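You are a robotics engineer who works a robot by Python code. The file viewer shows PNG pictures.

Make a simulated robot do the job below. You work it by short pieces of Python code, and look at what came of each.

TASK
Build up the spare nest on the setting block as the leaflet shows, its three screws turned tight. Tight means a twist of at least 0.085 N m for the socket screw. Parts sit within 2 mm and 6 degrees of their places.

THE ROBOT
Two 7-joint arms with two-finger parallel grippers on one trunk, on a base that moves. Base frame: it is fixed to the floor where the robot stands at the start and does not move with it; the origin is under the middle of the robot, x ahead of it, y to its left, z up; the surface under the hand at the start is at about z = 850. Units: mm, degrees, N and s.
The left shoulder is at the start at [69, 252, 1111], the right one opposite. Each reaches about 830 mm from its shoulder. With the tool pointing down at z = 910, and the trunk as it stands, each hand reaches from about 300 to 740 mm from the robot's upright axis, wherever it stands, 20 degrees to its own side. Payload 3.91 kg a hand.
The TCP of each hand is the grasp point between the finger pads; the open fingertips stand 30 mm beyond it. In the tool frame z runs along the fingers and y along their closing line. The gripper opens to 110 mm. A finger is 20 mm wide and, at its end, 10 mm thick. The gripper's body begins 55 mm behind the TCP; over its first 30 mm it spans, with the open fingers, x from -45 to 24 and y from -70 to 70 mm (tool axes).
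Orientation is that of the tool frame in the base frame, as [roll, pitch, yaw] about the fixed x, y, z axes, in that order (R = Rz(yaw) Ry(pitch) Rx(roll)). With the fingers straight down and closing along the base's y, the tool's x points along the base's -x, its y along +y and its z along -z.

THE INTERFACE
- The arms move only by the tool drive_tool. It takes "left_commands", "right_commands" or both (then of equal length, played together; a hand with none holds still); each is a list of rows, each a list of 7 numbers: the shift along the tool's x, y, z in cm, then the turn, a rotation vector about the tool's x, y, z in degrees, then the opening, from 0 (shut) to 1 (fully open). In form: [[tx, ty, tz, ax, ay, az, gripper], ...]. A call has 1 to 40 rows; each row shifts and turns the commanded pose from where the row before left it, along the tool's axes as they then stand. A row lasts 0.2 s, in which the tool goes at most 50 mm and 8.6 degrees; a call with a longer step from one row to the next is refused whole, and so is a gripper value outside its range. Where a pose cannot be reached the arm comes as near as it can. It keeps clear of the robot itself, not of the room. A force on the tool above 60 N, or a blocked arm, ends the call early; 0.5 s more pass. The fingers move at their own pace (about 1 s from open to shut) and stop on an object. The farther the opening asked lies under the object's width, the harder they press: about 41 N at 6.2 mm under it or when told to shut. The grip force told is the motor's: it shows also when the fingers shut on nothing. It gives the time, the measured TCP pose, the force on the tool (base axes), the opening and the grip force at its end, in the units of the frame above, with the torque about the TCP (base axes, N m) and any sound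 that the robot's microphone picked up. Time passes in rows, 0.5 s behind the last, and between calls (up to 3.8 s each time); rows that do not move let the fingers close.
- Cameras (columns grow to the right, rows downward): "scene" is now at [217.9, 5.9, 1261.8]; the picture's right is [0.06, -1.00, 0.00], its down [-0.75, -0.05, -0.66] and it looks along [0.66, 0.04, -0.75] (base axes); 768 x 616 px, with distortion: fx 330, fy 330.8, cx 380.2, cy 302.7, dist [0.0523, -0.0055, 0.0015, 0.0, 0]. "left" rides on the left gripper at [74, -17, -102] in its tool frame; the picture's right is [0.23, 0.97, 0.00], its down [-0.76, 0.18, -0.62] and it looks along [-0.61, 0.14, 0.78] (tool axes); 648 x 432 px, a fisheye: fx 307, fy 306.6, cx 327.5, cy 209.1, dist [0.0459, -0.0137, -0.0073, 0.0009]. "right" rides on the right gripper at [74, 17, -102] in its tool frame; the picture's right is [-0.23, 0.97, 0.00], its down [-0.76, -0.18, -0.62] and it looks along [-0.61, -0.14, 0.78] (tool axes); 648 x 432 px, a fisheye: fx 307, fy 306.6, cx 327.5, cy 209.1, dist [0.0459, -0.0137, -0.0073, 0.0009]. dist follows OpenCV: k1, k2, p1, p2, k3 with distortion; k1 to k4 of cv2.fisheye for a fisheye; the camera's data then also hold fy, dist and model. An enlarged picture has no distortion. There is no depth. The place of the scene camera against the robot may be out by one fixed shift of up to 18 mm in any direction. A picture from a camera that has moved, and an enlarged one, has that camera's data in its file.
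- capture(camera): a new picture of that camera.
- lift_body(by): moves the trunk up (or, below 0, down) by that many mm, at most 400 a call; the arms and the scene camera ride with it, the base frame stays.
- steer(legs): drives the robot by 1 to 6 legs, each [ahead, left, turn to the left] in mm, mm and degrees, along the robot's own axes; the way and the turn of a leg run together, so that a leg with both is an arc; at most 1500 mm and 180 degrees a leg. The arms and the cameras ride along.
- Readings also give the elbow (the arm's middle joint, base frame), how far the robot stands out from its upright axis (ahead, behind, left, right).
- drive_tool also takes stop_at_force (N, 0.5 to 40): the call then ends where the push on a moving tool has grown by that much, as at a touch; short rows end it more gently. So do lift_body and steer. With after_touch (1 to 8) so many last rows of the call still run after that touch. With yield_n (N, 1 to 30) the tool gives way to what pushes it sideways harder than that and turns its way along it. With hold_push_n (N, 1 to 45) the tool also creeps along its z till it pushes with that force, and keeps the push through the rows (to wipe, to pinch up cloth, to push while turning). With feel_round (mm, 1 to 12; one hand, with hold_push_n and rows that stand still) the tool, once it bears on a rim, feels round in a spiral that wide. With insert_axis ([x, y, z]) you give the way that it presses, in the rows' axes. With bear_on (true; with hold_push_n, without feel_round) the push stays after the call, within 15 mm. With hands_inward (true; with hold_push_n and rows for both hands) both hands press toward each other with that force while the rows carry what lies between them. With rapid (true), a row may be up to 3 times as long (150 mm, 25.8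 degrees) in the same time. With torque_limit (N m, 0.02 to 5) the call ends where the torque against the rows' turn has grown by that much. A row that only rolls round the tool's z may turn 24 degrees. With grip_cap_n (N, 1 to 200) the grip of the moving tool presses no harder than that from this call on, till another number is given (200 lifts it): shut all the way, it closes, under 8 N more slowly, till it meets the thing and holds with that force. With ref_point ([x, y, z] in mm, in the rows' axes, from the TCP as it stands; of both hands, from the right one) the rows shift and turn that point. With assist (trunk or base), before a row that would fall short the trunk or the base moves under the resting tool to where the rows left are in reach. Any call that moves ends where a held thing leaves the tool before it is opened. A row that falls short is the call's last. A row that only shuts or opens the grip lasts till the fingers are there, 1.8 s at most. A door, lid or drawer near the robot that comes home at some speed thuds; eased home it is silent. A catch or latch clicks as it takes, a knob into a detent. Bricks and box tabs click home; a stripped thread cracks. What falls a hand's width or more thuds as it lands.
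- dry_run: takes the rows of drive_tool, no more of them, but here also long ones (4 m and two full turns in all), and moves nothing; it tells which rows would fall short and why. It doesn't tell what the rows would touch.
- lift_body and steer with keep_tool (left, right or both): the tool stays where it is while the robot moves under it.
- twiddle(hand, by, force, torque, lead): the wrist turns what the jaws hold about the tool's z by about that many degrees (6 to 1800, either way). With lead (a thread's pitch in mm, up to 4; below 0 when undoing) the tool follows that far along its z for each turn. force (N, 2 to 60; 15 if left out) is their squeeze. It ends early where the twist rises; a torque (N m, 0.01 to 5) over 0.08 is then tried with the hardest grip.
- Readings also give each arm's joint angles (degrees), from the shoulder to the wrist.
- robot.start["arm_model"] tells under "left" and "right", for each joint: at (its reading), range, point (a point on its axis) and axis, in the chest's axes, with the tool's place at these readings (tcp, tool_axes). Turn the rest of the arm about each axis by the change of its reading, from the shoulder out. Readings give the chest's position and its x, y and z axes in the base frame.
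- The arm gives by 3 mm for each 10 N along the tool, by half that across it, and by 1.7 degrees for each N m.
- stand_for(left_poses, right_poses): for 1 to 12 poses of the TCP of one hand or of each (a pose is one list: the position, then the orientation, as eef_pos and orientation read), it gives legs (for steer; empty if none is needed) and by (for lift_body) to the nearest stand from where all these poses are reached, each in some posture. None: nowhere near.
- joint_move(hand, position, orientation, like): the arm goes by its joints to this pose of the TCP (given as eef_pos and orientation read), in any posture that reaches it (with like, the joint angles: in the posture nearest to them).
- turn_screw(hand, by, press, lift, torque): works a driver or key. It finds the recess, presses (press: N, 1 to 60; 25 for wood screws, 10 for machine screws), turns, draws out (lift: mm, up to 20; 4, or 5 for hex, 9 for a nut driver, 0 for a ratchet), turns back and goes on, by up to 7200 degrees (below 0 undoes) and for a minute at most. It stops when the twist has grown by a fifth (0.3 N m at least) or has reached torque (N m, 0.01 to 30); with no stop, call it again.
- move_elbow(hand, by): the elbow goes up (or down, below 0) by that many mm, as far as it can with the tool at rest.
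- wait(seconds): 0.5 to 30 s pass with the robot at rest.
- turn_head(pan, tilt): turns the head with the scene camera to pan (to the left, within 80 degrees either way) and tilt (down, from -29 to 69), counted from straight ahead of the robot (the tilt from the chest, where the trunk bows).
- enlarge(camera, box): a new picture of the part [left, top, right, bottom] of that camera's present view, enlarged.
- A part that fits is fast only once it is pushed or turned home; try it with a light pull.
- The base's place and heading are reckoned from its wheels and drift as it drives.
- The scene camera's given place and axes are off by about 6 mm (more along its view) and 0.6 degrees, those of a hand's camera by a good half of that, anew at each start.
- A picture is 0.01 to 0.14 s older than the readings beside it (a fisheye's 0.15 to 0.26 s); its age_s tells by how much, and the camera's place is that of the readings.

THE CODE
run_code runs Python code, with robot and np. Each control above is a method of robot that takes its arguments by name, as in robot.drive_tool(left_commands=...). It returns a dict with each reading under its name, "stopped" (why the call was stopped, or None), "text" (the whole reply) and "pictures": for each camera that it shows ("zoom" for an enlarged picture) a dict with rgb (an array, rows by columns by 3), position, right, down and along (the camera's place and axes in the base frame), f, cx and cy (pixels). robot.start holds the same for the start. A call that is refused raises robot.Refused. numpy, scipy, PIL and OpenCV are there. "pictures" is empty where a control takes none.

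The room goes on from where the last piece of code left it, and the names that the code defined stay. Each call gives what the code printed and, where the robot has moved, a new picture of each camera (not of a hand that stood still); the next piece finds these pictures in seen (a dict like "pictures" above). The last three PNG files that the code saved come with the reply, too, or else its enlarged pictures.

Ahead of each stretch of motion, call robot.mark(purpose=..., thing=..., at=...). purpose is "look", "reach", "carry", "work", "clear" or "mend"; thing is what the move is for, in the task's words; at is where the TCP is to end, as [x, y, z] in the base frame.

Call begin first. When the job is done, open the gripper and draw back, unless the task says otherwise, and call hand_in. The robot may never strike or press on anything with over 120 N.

Request:
begin()

```text
The code runs in /workdir/runs/start0.
t: 0.0
left_eef_pos: [370.6, 223.1, 1075.4]
left_orientation: [-180.0, 0.1, -180.0]
left_contact_force: [0.3, -0.2, 0.2]
left_ft_torque: [0.01, -0.03, 0.03]
left_finger_gap: 110.0
left_finger_force: 0.0
left_joint angles: [120.6, 50.6, -60.3, 127.0, 110.8, -113.5, 81.1]
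left_elbow: [298.0, 493.6, 1133.7]
right_eef_pos: [402.5, -156.6, 1170.3]
right_orientation: [-180.0, 0.1, -180.0]
right_contact_force: [0.3, 0.9, 0.0]
right_ft_torque: [0.02, 0.02, 0.0]
right_finger_gap: 110.1
right_finger_force: 0.1
right_joint angles: [138.5, 35.5, -68.1, 107.5, -62.4, 115.2, -98.5]
right_elbow: [335.5, -422.7, 1214.0]
trunk travel left (down, up): [-375.0, 139.0]
robot x, y, heading: [-0.9, -1.1, -0.1]
stands out: [450.0, 300.0, 567.0, 495.0]
chest position: [52.0, -0.5, 1121.1]
chest axes: [[0.8749, 0.0, -0.4843], [0.0, 1.0, 0.0], [0.4843, 0.0, 0.8749]]
head pan, tilt: [3.6, 48.6]
at 0 s; pictures: scene, right, left
```

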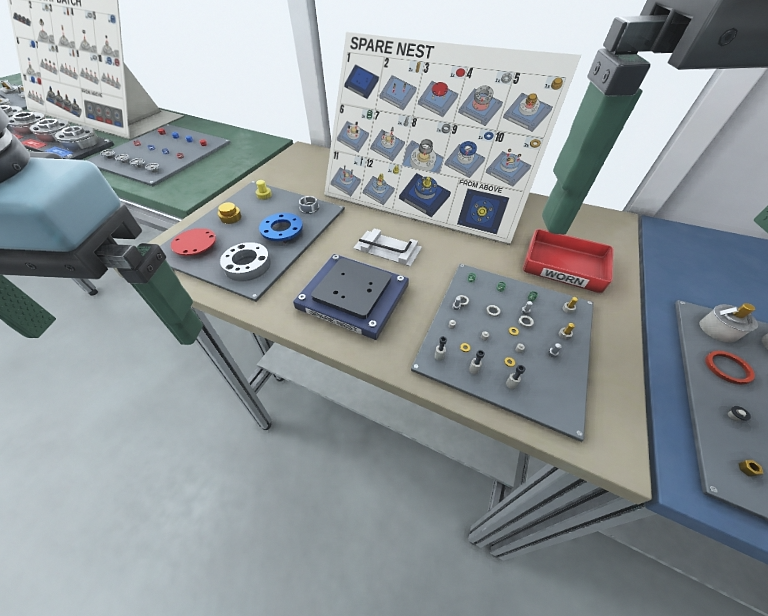

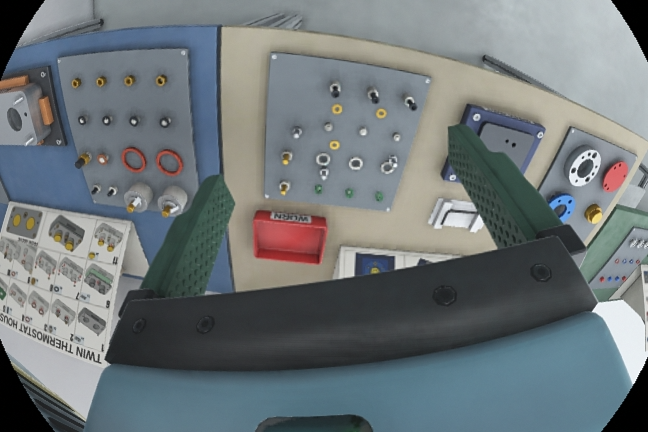

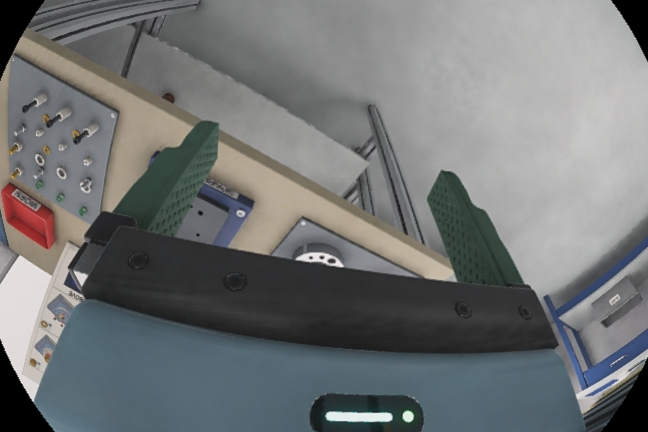

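```python
from PIL import Image
import pickle, os
print(robot.start.keys())
def save(rgb, name, s=1):
    im=Image.fromarray(np.asarray(rgb).astype(np.uint8))
    if s!=1: im=im.resize((int(im.width*s),int(im.height*s)),Image.LANCZOS)
    im.save(name)
r=robot.enlarge(camera="scene", box=[320,25,585,245])
z=r['pictures']['zoom']
print({k:(v if k!='rgb' else v.shape) for k,v in z.items()})
print(r['text'])
for k,p in robot.start['pictures'].items():
    print(k,{kk:(v if kk!='rgb' else v.shape) for kk,v in p.items()})
```

```text
dict_keys(['stopped', 'text', 't', 'left_eef_pos', 'left_orientation', 'left_contact_force', 'left_ft_torque', 'left_finger_gap', 'left_finger_force', 'left_joint angles', 'left_elbow', 'right_eef_pos', 'right_orientation', 'right_contact_force', 'right_ft_torque', 'right_finger_gap', 'right_finger_force', 'right_joint angles', 'right_elbow', 'trunk travel left (down, up)', 'robot x, y, heading', 'stands out', 'chest position', 'chest axes', 'head pan, tilt', 'pictures', 'arm_model'])
{'position': array([ 217.9,    5.9, 1261.8]), 'right': array([ 0.0628, -0.998 ,  0.    ]), 'down': array([-0.7484, -0.0471, -0.6616]), 'along': array([ 0.6603,  0.0416, -0.7499]), 'f': 954.9, 'cx': 180.1, 'cy': 778.2, 'age_s': 0.035, 'rgb': (614, 768, 3)}
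2.89 times; it has an f, cx and cy of its own
scene {'position': array([ 217.9,    5.9, 1261.8]), 'right': array([ 0.0628, -0.998 ,  0.    ]), 'down': array([-0.7484, -0.0471, -0.6616]), 'along': array([ 0.6603,  0.0416, -0.7499]), 'f': 330.0, 'cx': 380.2, 'cy': 302.7, 'fy': 330.8, 'dist': array([ 0.0523, -0.0055,  0.0015,  0.    ,  0.    ]), 'model': 'radial', 'age_s': 0.035, 'rgb': (616, 768, 3)}
right {'position': array([ 327.7, -140.7, 1271.5]), 'right': array([2.267e-01, 9.739e-01, 5.000e-04]), 'down': array([ 0.7613, -0.1775,  0.6236]), 'along': array([ 0.6075, -0.141 , -0.7817]), 'f': 307.0, 'cx': 327.5, 'cy': 209.1, 'fy': 306.6, 'dist': array([ 0.0459, -0.0137, -0.0073,  0.0009]), 'model': 'fisheye', 'age_s': 0.203, 'rgb': (432, 648, 3)}
left {'position': array([ 296.4,  206.2, 1175.6]), 'right': array([-0.2267,  0.974 , -0.0015]), 'down': array([0.7622, 0.1784, 0.6223]), 'along': array([ 0.6064,  0.1399, -0.7828]), 'f': 307.0, 'cx': 327.5, 'cy': 209.1, 'fy': 306.6, 'dist': array([ 0.0459, -0.0137, -0.0073,  0.0009]), 'model': 'fisheye', 'age_s': 0.224, 'rgb': (432, 648, 3)}
at 0 s; pictures: 002_zoom.png
```

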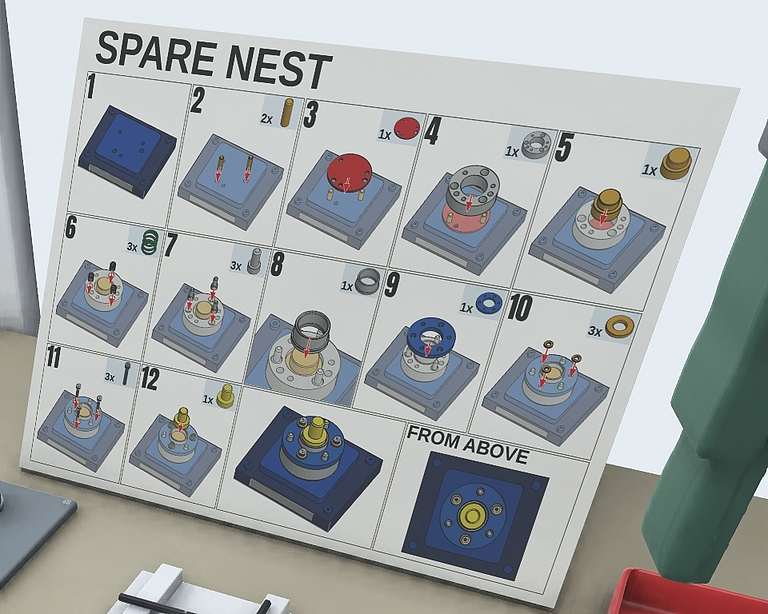

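```python
def zoom(cam, box, name=None, s=1):
    r=robot.enlarge(camera=cam, box=[int(b) for b in box])
    z=r['pictures']['zoom']
    if name: save(z['rgb'],name,s)
    return z
Z={}
Z['l1']=zoom('scene',[335,48,463,150],'a.png',1.5)
Z['l2']=zoom('scene',[445,60,573,162],'b.png',1.5)
Z['l3']=zoom('scene',[322,100,450,202],'c.png',1.5)
```

```text
at 0 s; pictures: a.png, b.png, c.png
```

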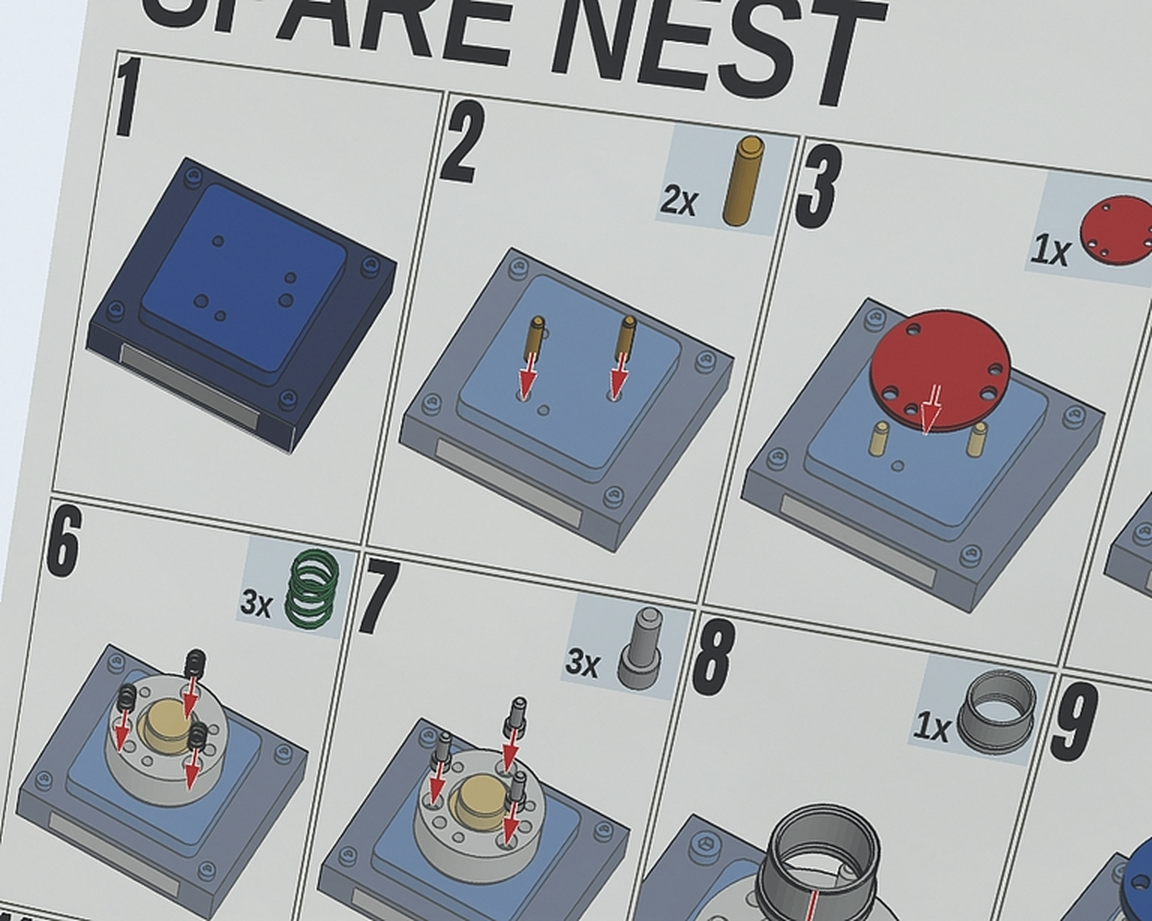

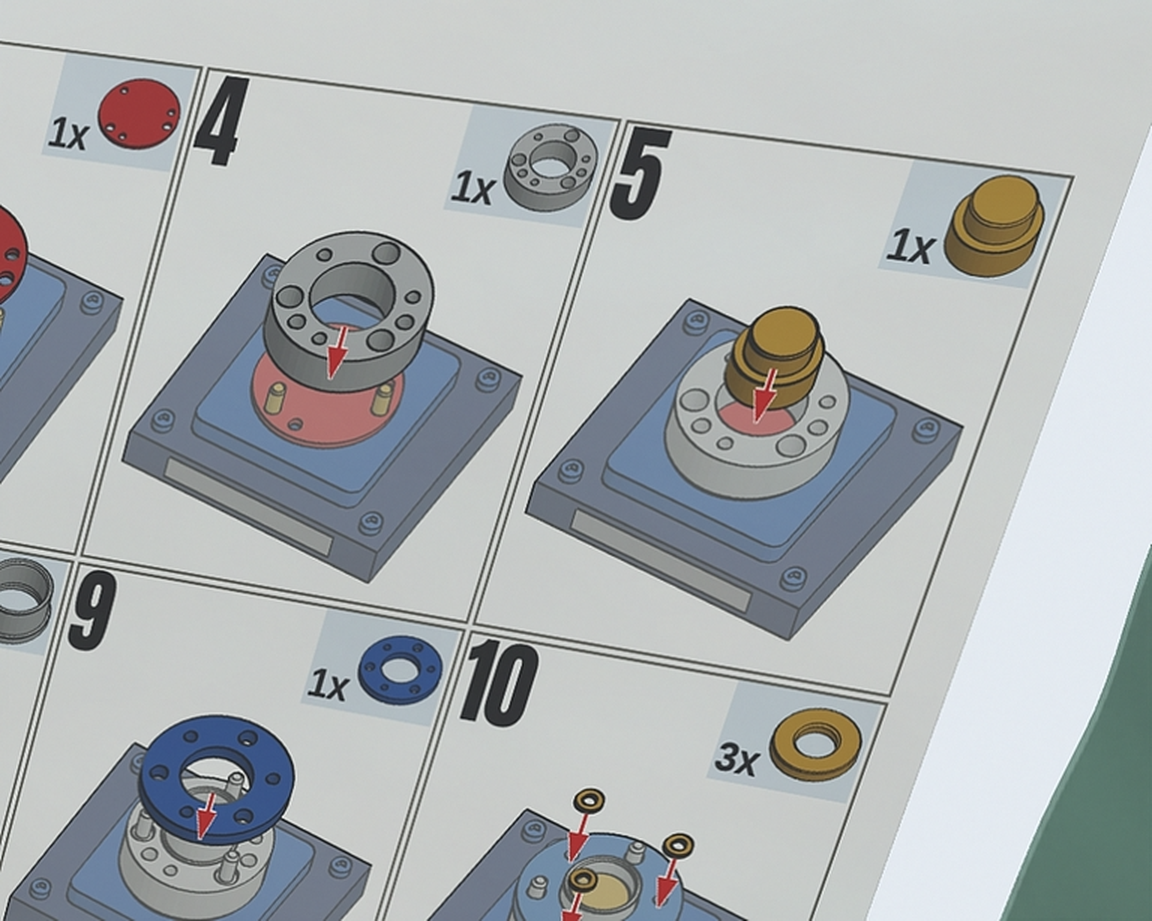

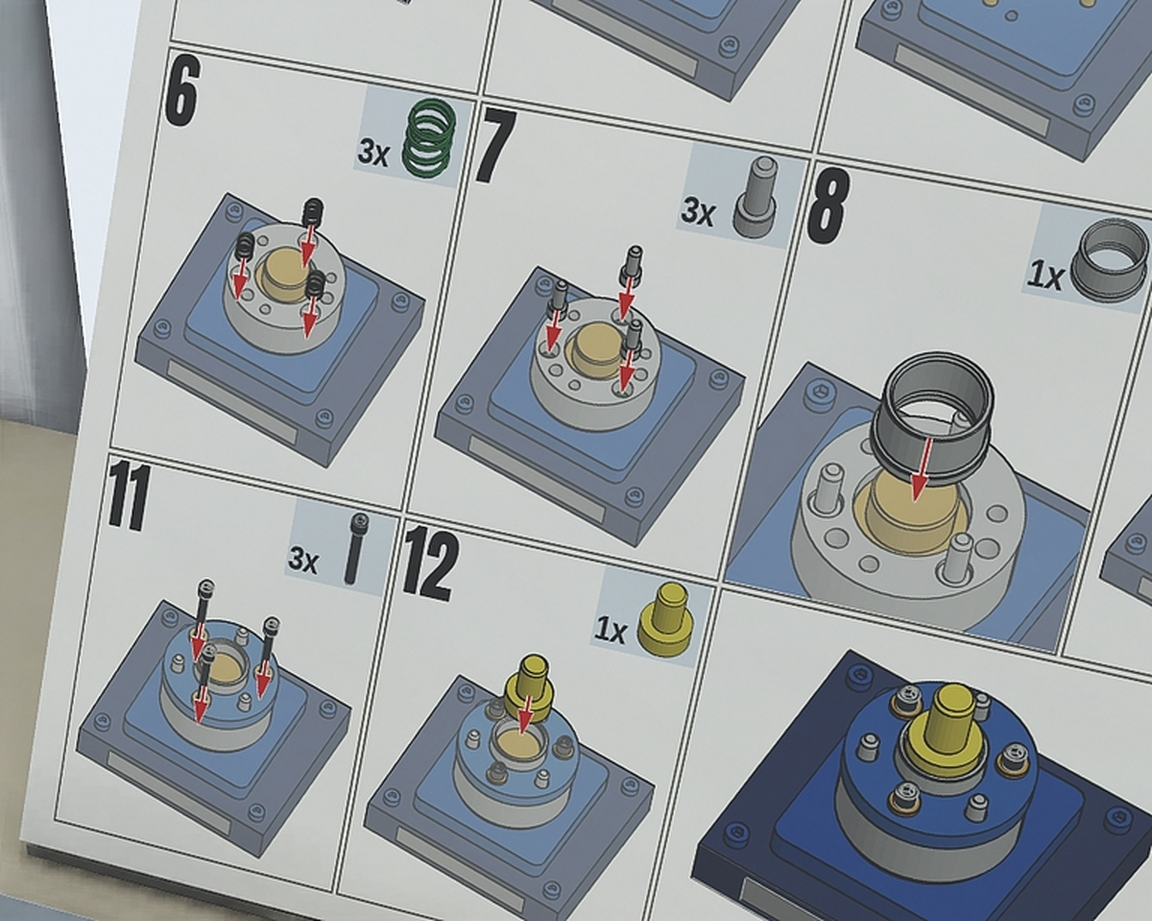

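```python
Z['l4']=zoom('scene',[400,130,540,240],'a.png',1.5)
Z['t1']=zoom('scene',[160,165,350,310],'b.png',1.5)
Z['t2']=zoom('scene',[410,255,600,410],'c.png',1.5)
```

```text
at 0 s; pictures: a.png, b.png, c.png
```

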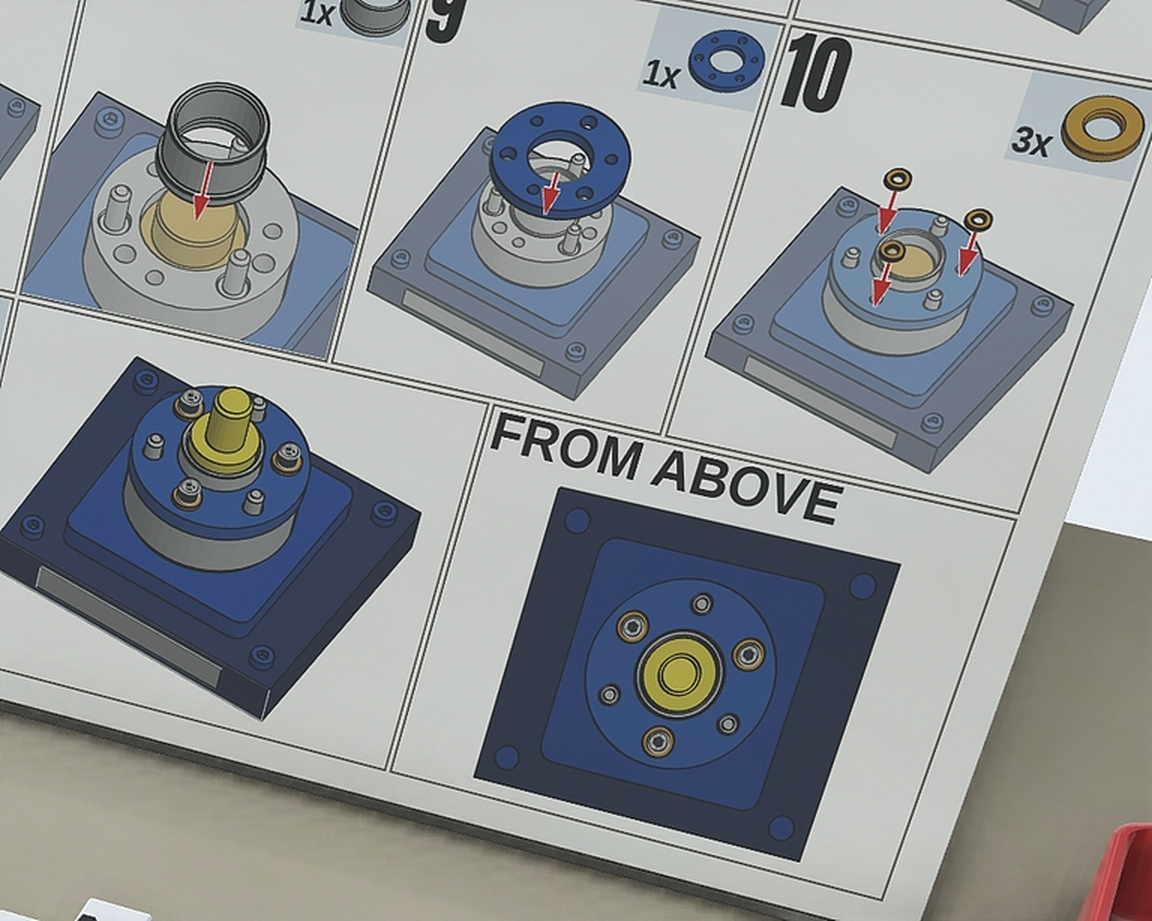

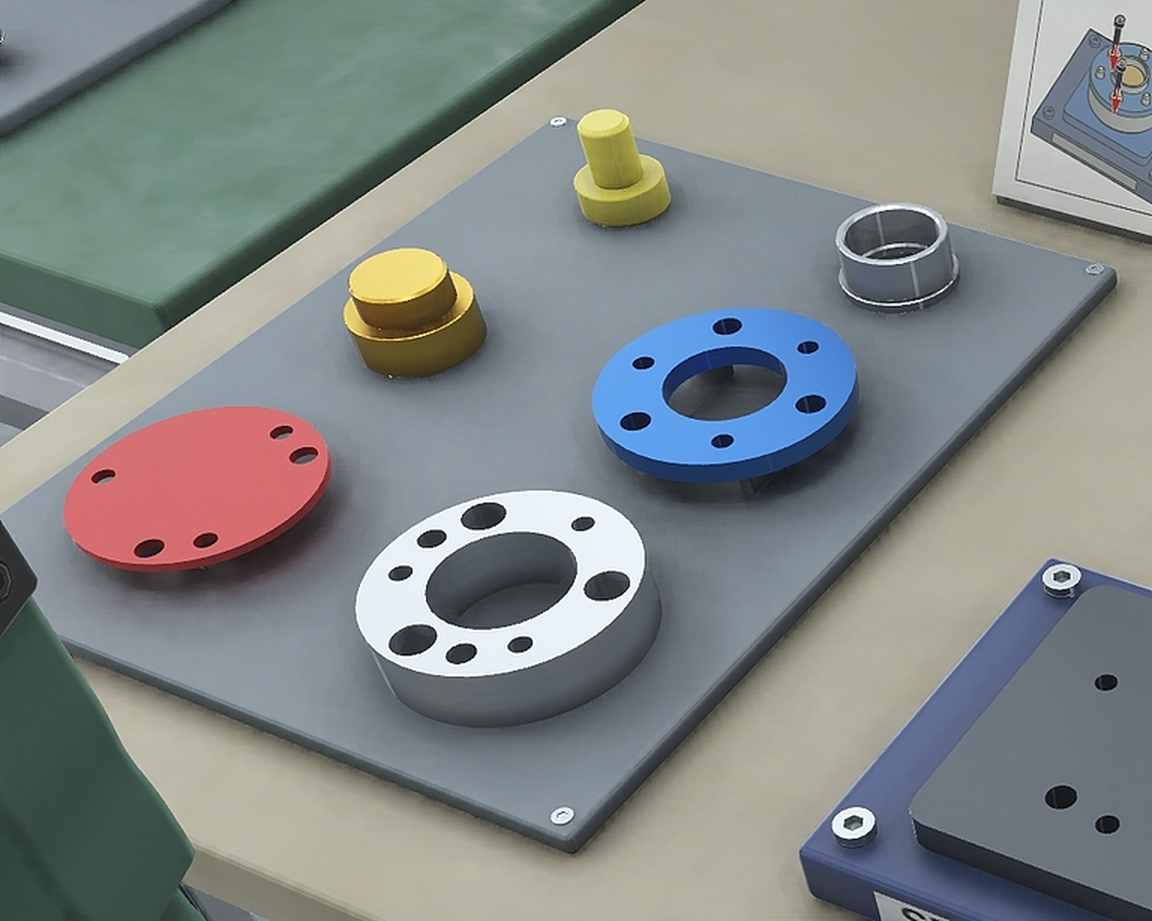

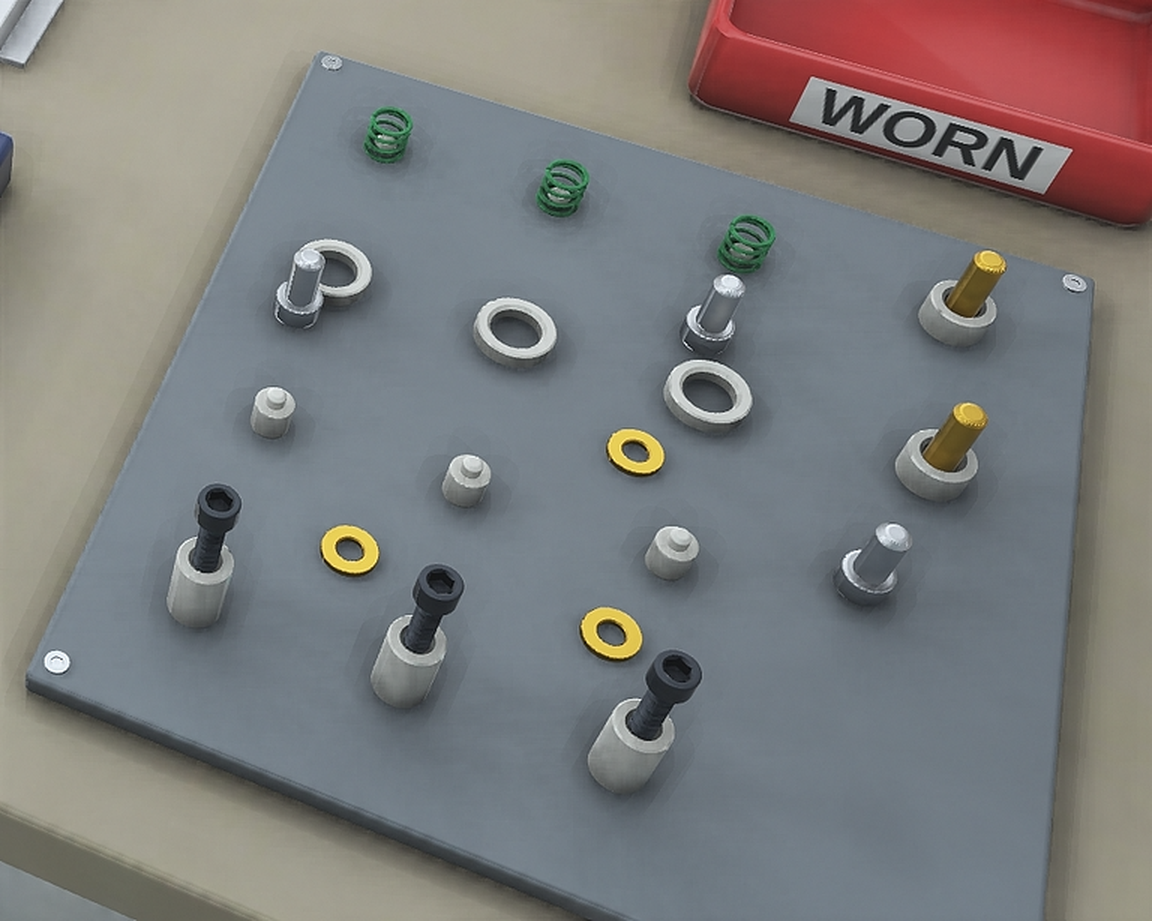

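```python
Z['blk']=zoom('scene',[285,240,415,345],'a.png',1.5)
Z['key']=zoom('scene',[345,215,430,283],'b.png',1.5)
Z['rt']=zoom('right',[255,45,445,215],'c.png',1.5)
print(robot.start['arm_model'])
```

```text
{'left': {'at': [120.64, 50.56, -60.27, 127.01, 110.83, -113.53, 81.13], 'range': [[-66.0, 170.0], [-23.0, 147.0], [-147.0, 147.0], [2.0, 144.0], [-164.0, 164.0], [-115.0, 115.0], [-172.0, 172.0]], 'point': [[20.0, 182.0, 0.0], [20.0, 252.0, 0.0], [74.6, 329.1, 32.3], [211.6, 492.5, 130.8], [223.7, 412.0, 193.6], [209.1, 222.9, 281.1], [235.7, 222.8, 232.9]], 'axis': [[0.0, -1.0, 0.0], [-0.5096, 0.0, 0.8604], [-0.5466, -0.7723, -0.3237], [0.7721, -0.315, -0.552], [0.0701, 0.9054, -0.4187], [-0.8649, -0.154, -0.4777], [-0.4837, 0.0014, 0.8753]], 'slides': [False, False, False, False, False, False, False], 'tcp': [301.0, 222.6, 114.8], 'tool_axes': [[-0.8753, 0.0002, -0.4837], [0.0009, 1.0, -0.0011], [0.4837, -0.0014, -0.8753]]}, 'right': {'at': [138.52, 35.46, -68.09, 107.49, -62.37, 115.16, -98.52], 'range': [[-66.0, 170.0], [-23.0, 147.0], [-147.0, 147.0], [2.0, 144.0], [-164.0, 164.0], [-115.0, 115.0], [-172.0, 172.0]], 'point': [[20.0, -182.0, 0.0], [20.0, -252.0, 0.0], [73.9, -309.9, 60.9], [201.9, -422.4, 222.6], [209.3, -344.2, 288.9], [190.8, -157.2, 380.1], [217.4, -157.2, 332.0]], 'axis': [[0.0, -1.0, 0.0], [0.7491, 0.0, -0.6624], [0.5396, -0.5801, 0.6102], [-0.8384, -0.3039, 0.4524], [-0.0887, 0.8951, 0.4369], [-0.8652, 0.1481, -0.479], [0.4843, 0.0, -0.8749]], 'slides': [False, False, False, False, False, False, False], 'tcp': [282.8, -157.2, 213.9], 'tool_axes': [[-0.8749, 0.0, -0.4843], [0.0, 1.0, 0.0], [0.4843, 0.0, -0.8749]]}}
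at 0 s; pictures: a.png, b.png, c.png
```

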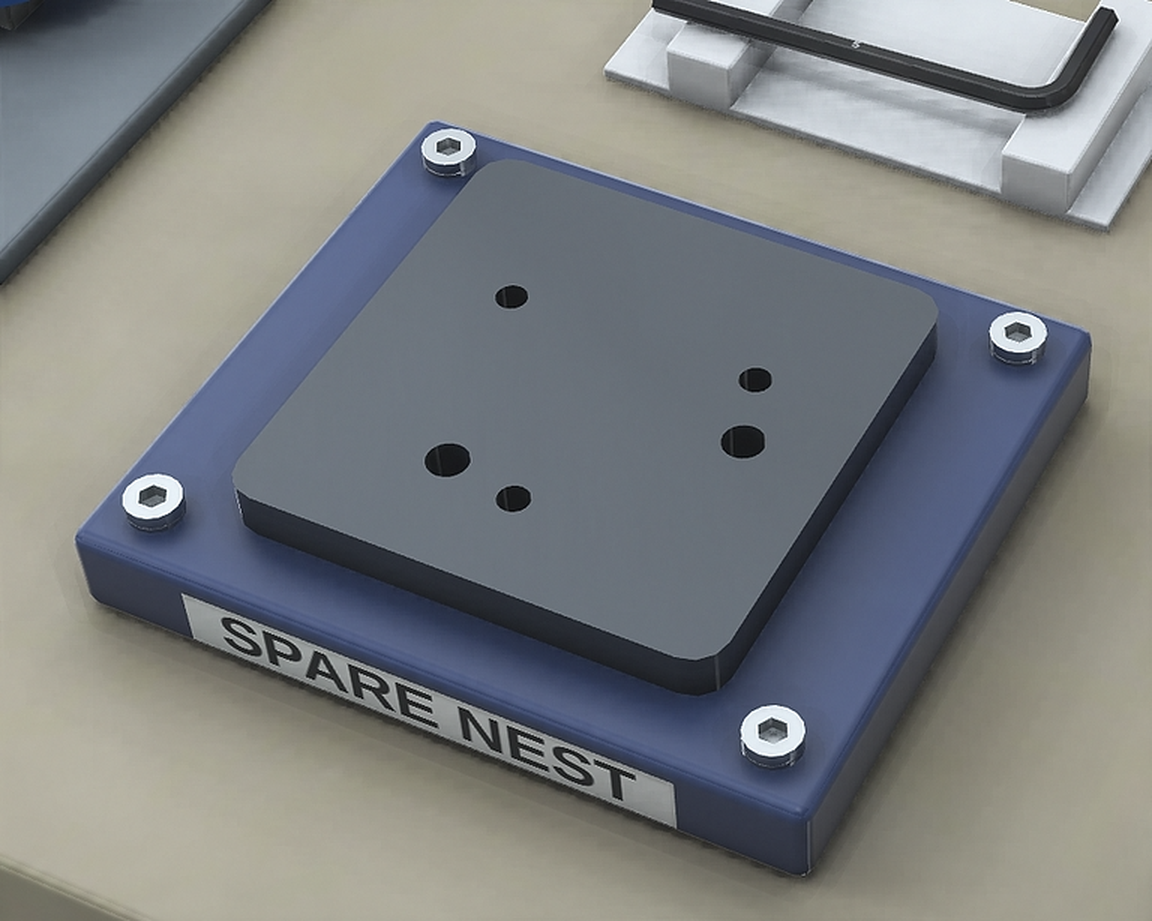

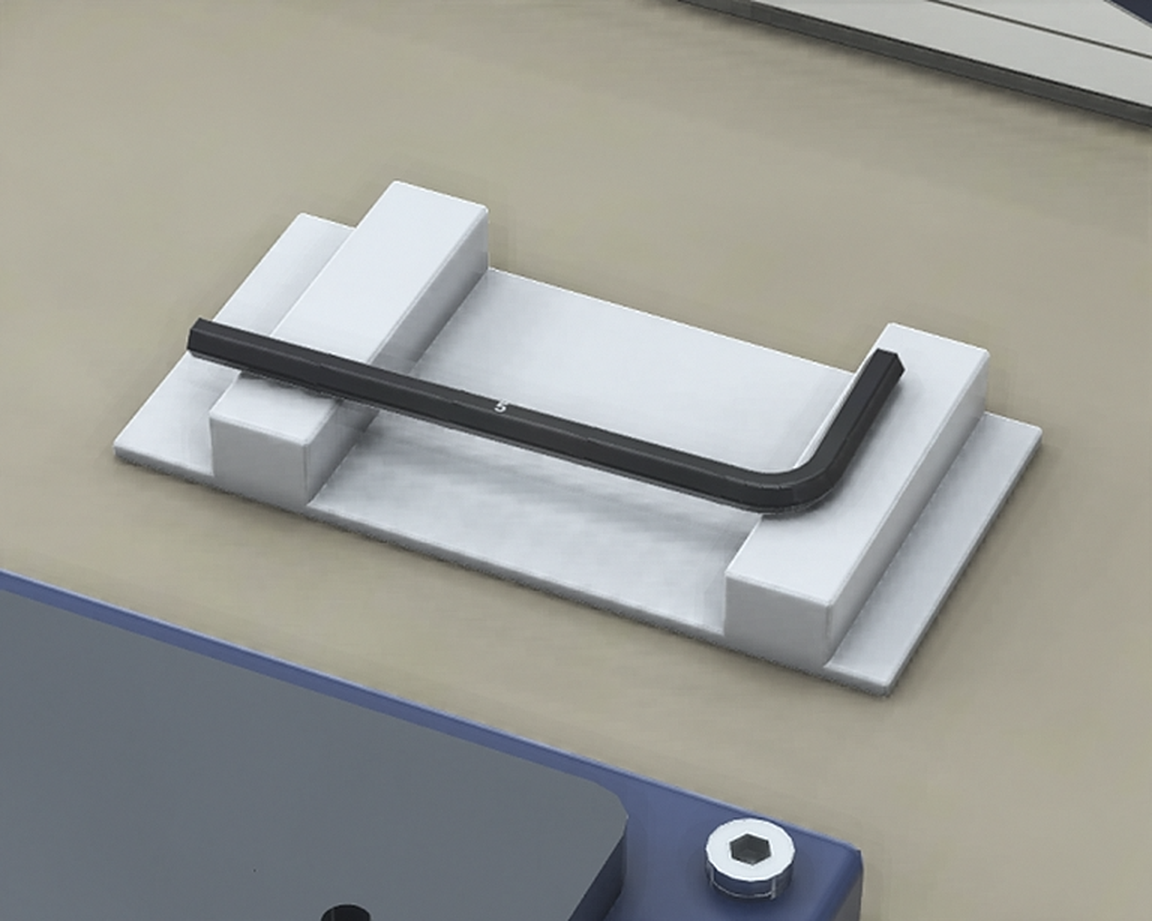

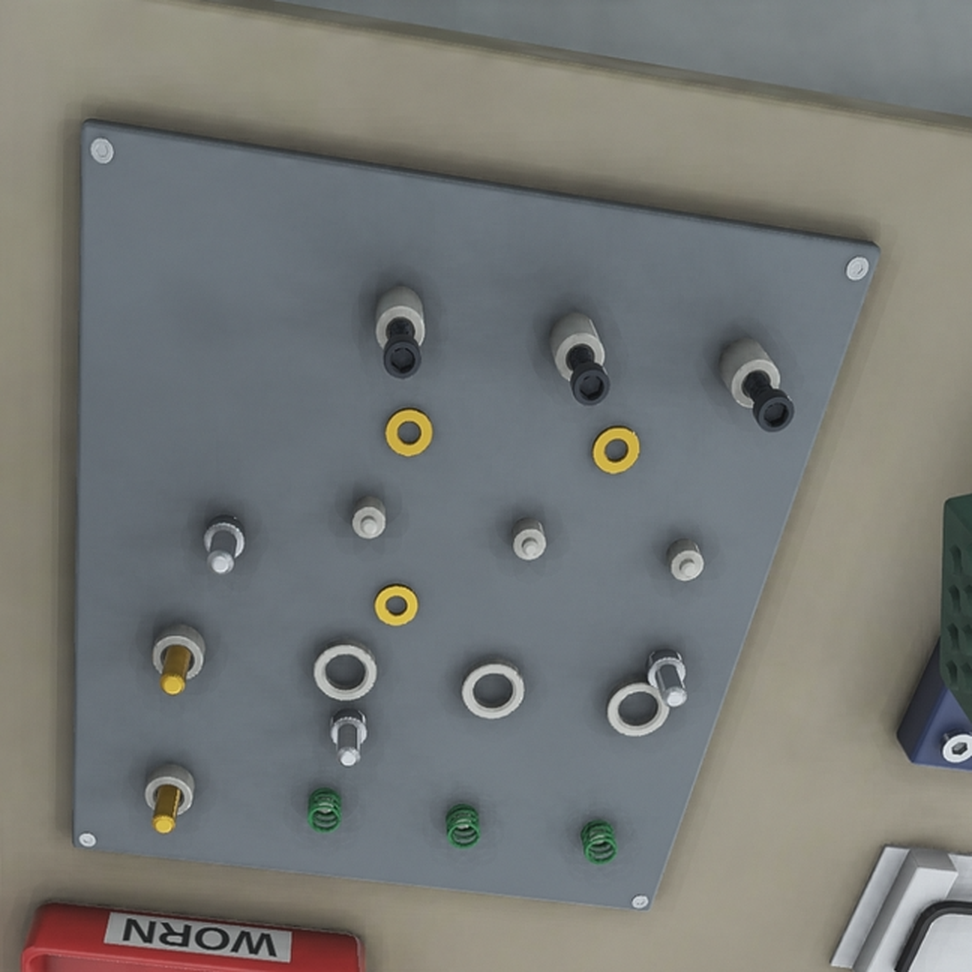

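```python
import cv2
from scipy.spatial.transform import Rotation as Rot
from scipy.optimize import least_squares
np.set_printoptions(precision=2,suppress=True,linewidth=160)
def camR(p):
    R=np.array([p['right'],p['down'],p['along']],float).T
    u,s,vt=np.linalg.svd(R); return u@vt
def ray_c(p,uv):
    uv=np.atleast_2d(np.array(uv,float))
    K=np.array([[p['f'],0,p['cx']],[0,p.get('fy',p['f']),p['cy']],[0,0,1.]])
    m=p.get('model')
    if m=='fisheye': n=cv2.fisheye.undistortPoints(uv.reshape(-1,1,2),K,np.array(p['dist'],float)).reshape(-1,2)
    elif m: n=cv2.undistortPoints(uv.reshape(-1,1,2),K,np.array(p['dist'],float)).reshape(-1,2)
    else: n=(uv-[p['cx'],p['cy']])/[p['f'],p.get('fy',p['f'])]
    d=np.c_[n,np.ones(len(n))]
    return d/np.linalg.norm(d,axis=1,keepdims=True)
def ray(p,uv): return ray_c(p,uv)@camR(p).T
def onz(p,uv,z):
    d=ray(p,uv); o=np.array(p['position'],float)
    return o+d*((z-o[2])/d[:,2])[:,None]
def proj(p,X):
    X=np.atleast_2d(np.array(X,float)); c=(X-p['position'])@camR(p)
    K=np.array([[p['f'],0,p['cx']],[0,p.get('fy',p['f']),p['cy']],[0,0,1.]])
    m=p.get('model')
    if m=='fisheye': return cv2.fisheye.projectPoints(c.reshape(-1,1,3),np.zeros(3),np.zeros(3),K,np.array(p['dist'],float))[0].reshape(-1,2)
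    if m: return cv2.projectPoints(c.reshape(-1,1,3),np.zeros(3),np.zeros(3),K,np.array(p['dist'],float))[0].reshape(-1,2)
    return c[:,:2]/c[:,2:]*[p['f'],p.get('fy',p['f'])]+[p['cx'],p['cy']]
def tri(obs):
    A=np.zeros((3,3));b=np.zeros(3);L=[]
    for p,uv in obs:
        d=ray(p,uv)[0];o=np.array(p['position'],float);M=np.eye(3)-np.outer(d,d);A+=M;b+=M@o;L.append((M,o))
    X=np.linalg.solve(A,b)
    return X,[round(float(np.linalg.norm(M@(X-o))),2) for M,o in L]
for k in ['t2','rt']: print({kk:(v if kk!='rgb' else v.shape) for kk,v in Z[k].items()})
s=1/1.5
pairs={'c_nl':((57,661),(857,268)),'c_fl':((332,63),(641,902)),'c_fr':((1075,283),(87,840)),
'w1':((350,549),(616,450)),'w2':((611,633),(408,432)),'w3':((635,452),(396,605)),
'scr1':((219,500),(773,413)),'scr2':((440,582),(590,385)),'scr3':((676,669),(401,358)),
'dow1':((991,260),(162,825)),'dow2':((970,413),(173,686)),
'pin1':((309,257),(675,697)),'pin2':((730,283),(348,758)),'pin3':((895,533),(220,564))}
for k,(a,b) in pairs.items():
    print(k,*tri([(Z['t2'],np.array(a)*s),(Z['rt'],np.array(b)*s)]))
```

```text
{'position': array([ 217.9,    5.9, 1261.8]), 'right': array([ 0.06, -1.  ,  0.  ]), 'down': array([-0.75, -0.05, -0.66]), 'along': array([ 0.66,  0.04, -0.75]), 'f': 1318.2, 'cx': -105.0, 'cy': 189.7, 'age_s': 0.035, 'rgb': (614, 768, 3)}
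{'position': array([ 327.7, -140.7, 1271.5]), 'right': array([0.23, 0.97, 0.  ]), 'down': array([ 0.76, -0.18,  0.62]), 'along': array([ 0.61, -0.14, -0.78]), 'f': 922.7, 'cx': 242.2, 'cy': 598.4, 'age_s': 0.203, 'rgb': (648, 648, 3)}
c_nl [460.74 -29.   856.69] [0.19, 0.19]
c_fl [ 672.92 -113.01  858.79] [1.51, 1.51]
c_fr [ 602.98 -312.07  850.79] [1.1, 1.1]
w1 [ 497.84 -101.05  855.16] [0.4, 0.4]
w2 [ 479.44 -161.82  851.94] [0.05, 0.05]
w3 [ 534.44 -177.93  852.47] [0.58, 0.58]
scr1 [480.55 -62.27 896.56] [0.17, 0.17]
scr2 [ 462.47 -109.38  895.2 ] [0.0, 0.0]
scr3 [ 444.96 -157.28  892.89] [0.25, 0.25]
dow1 [ 587.18 -274.23  874.87] [0.88, 0.88]
dow2 [ 535.57 -253.47  873.73] [0.78, 0.78]
pin1 [574.79 -94.12 877.2 ] [0.8, 0.8]
pin2 [ 575.54 -204.15  873.87] [0.85, 0.85]
pin3 [ 499.47 -226.39  871.1 ] [0.33, 0.33]
at 0 s; pictures: none, as the robot has not moved
```

```python
Z['rb']=zoom('right',[430,90,560,240],'a.png',1.5)
Z['rl']=zoom('right',[530,120,640,240],'b.png',1.5)
Z['lb']=zoom('left',[140,140,420,300],'c.png',1.5)
for z in (875,880):
    print('holes',onz(Z['blk'],np.array([(511,296),(755,379),(743,441),(447,459),(513,498)])*s,z))
print('bolts',onz(Z['blk'],np.array([(449,147),(1018,331),(773,731),(153,497)])*s,872))
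print('blk bottom',onz(Z['blk'],np.array([(92,600),(808,876),(1088,397)])*s,850))
print('ltray',onz(Z['t1'],np.array([(558,121),(1094,268),(562,816)])*s,856))
print('parts',onz(Z['t1'],np.array([(197,485),(502,583),(724,385),(398,277),(603,123),(892,233)])*s,875))
print('key',onz(Z['key'],np.array([(197,333),(790,495),(890,360)])*s,865))
```

```text
holes [[619.56  94.59 875.  ]
 [600.14  45.95 875.  ]
 [584.06  46.84 875.  ]
 [576.16 100.33 875.  ]
 [567.34  87.   875.  ]]
holes [[614.37  93.44 880.  ]
 [595.2   45.44 880.  ]
 [579.33  46.31 880.  ]
 [571.53  99.11 880.  ]
 [562.82  85.95 880.  ]]
bolts [[665.43 113.91 872.  ]
 [619.16  -2.92 872.  ]
 [519.68  36.33 872.  ]
 [566.19 152.92 872.  ]]
blk bottom [[559.47 166.86 850.  ]
 [505.68  29.58 850.  ]
 [623.99 -17.67 850.  ]]
ltray [[938.35 354.25 856.  ]
 [849.97 132.3  856.  ]
 [578.28 237.99 856.  ]]
parts [[687.43 378.94 875.  ]
 [649.4  272.63 875.  ]
 [747.07 234.   875.  ]
 [800.28 359.39 875.  ]
 [904.24 320.9  875.  ]
 [837.49 199.05 875.  ]]
key [[726.04  77.79 865.  ]
 [695.77  -6.88 865.  ]
 [726.1  -20.48 865.  ]]
at 0 s; pictures: a.png, b.png, c.png
```

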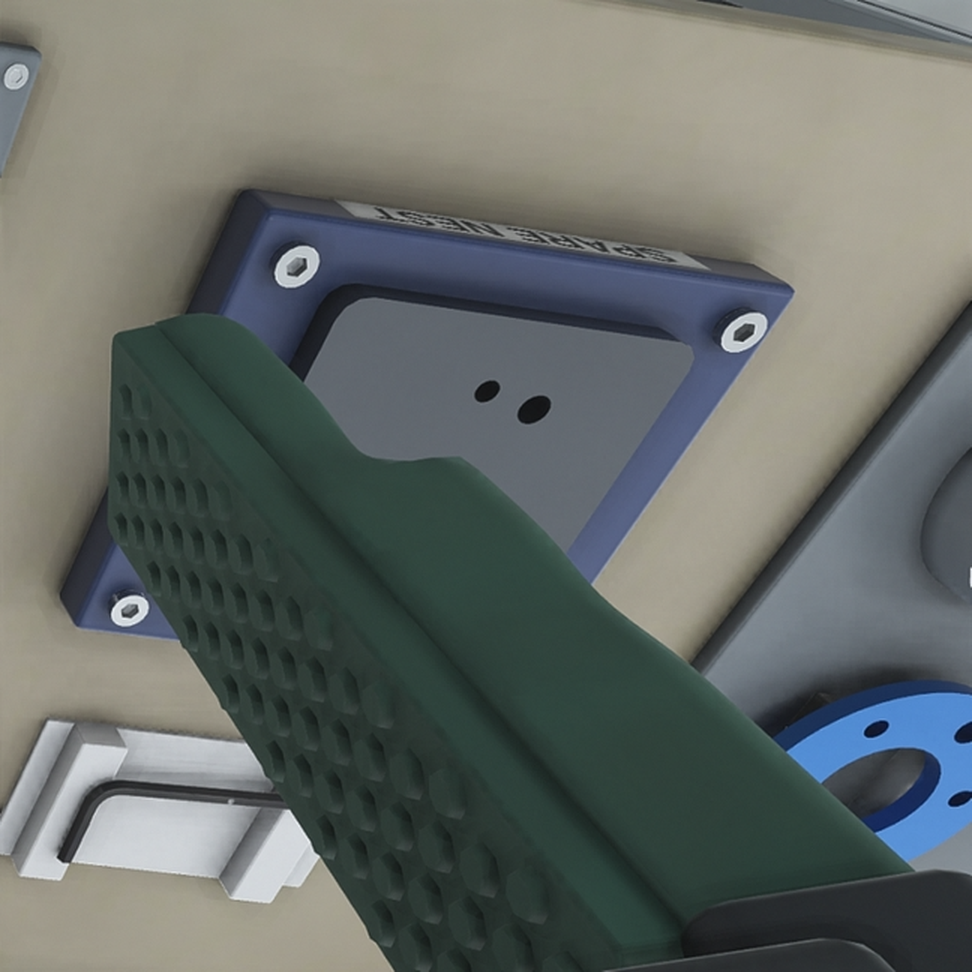

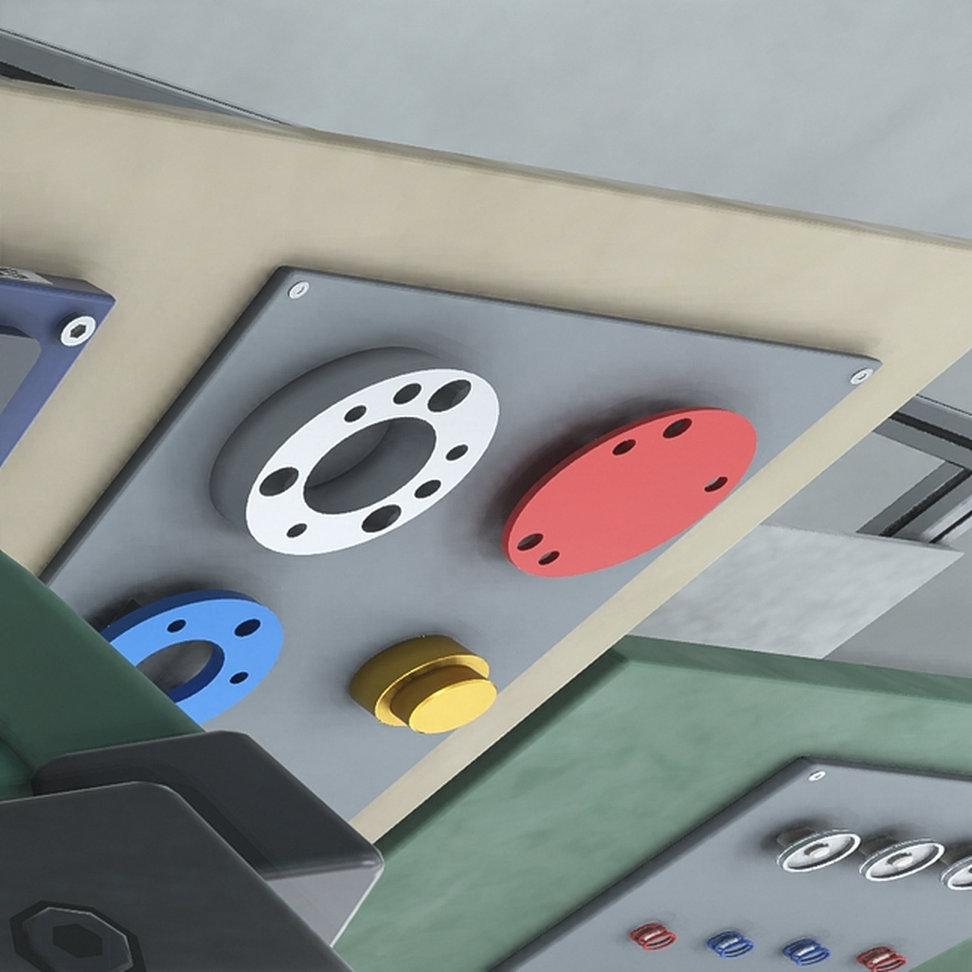

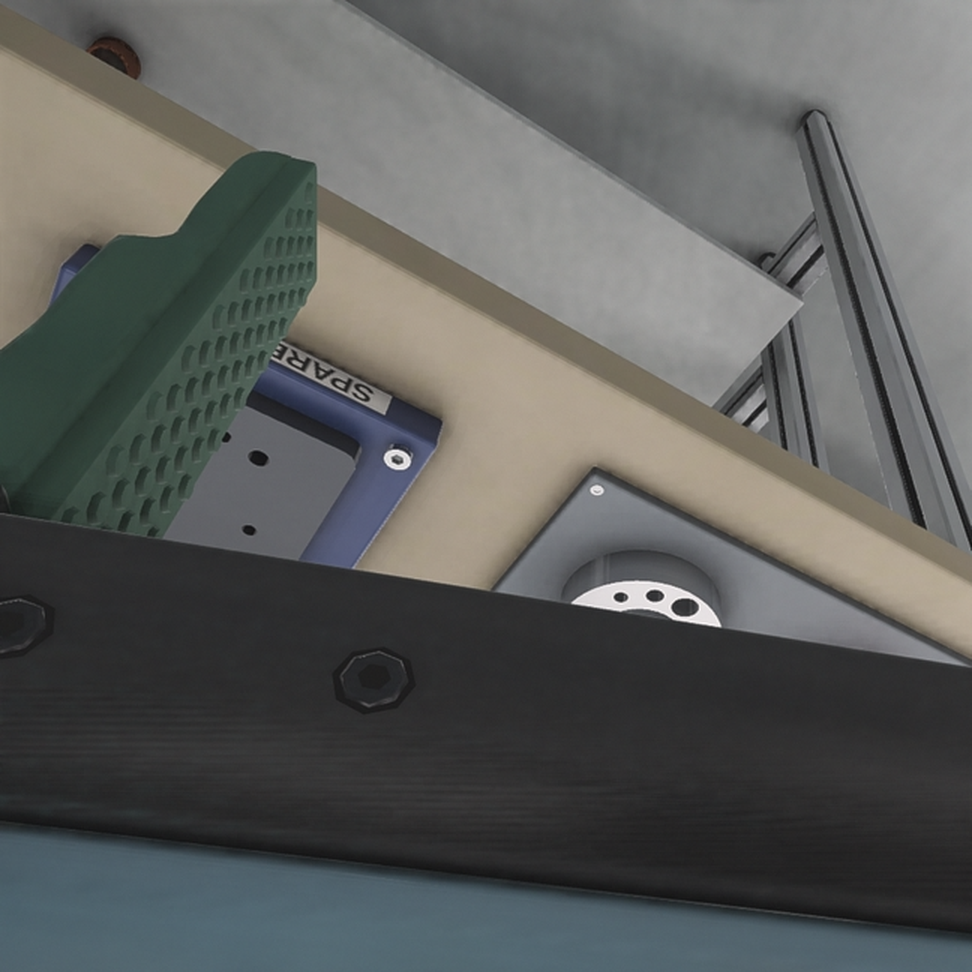

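```python
Z['rf1']=zoom('right',[150,160,260,270],'a.png',1.5)
Z['rf2']=zoom('right',[425,110,535,220],'b.png',1.5)
Z['lf1']=zoom('left',[135,110,245,220])
Z['lf2']=zoom('left',[405,160,515,270])
save(np.hstack([Z['lf1']['rgb'],Z['lf2']['rgb']]),'c.png',1.2)
S0=robot.start['pictures']['scene']
print('leaflet bottom',onz(S0,[(325,196),(512,244)],850))
print('bin',onz(S0,[(524,272),(603,292)],850))
print('front edge',onz(S0,[(200,303),(400,388),(651,497)],850))
print('back edge',onz(S0,[(297,142),(638,214)],850))
for k in ['left_eef_pos','left_orientation','right_eef_pos','chest position','robot x, y, heading']: print(k,repr(robot.start[k]))
print([m for m in dir(robot) if not m.startswith('_')])
```

```text
leaflet bottom [[ 899.67  176.47  850.  ]
 [ 749.08 -218.51  850.  ]]
bin [[ 670.06 -224.13  850.  ]
 [ 628.26 -342.52  850.  ]]
front edge [[ 561.61  323.54  850.  ]
 [ 429.24   -7.59  850.  ]
 [ 324.52 -276.35  850.  ]]
back edge [[1173.76  303.47  850.  ]
 [ 862.45 -495.48  850.  ]]
left_eef_pos [370.6, 223.1, 1075.4]
left_orientation [-180.0, 0.1, -180.0]
right_eef_pos [402.5, -156.6, 1170.3]
chest position [52.0, -0.5, 1121.1]
robot x, y, heading [-0.9, -1.1, -0.1]
['Refused', 'start']
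at 0 s; pictures: a.png, b.png, c.png
```

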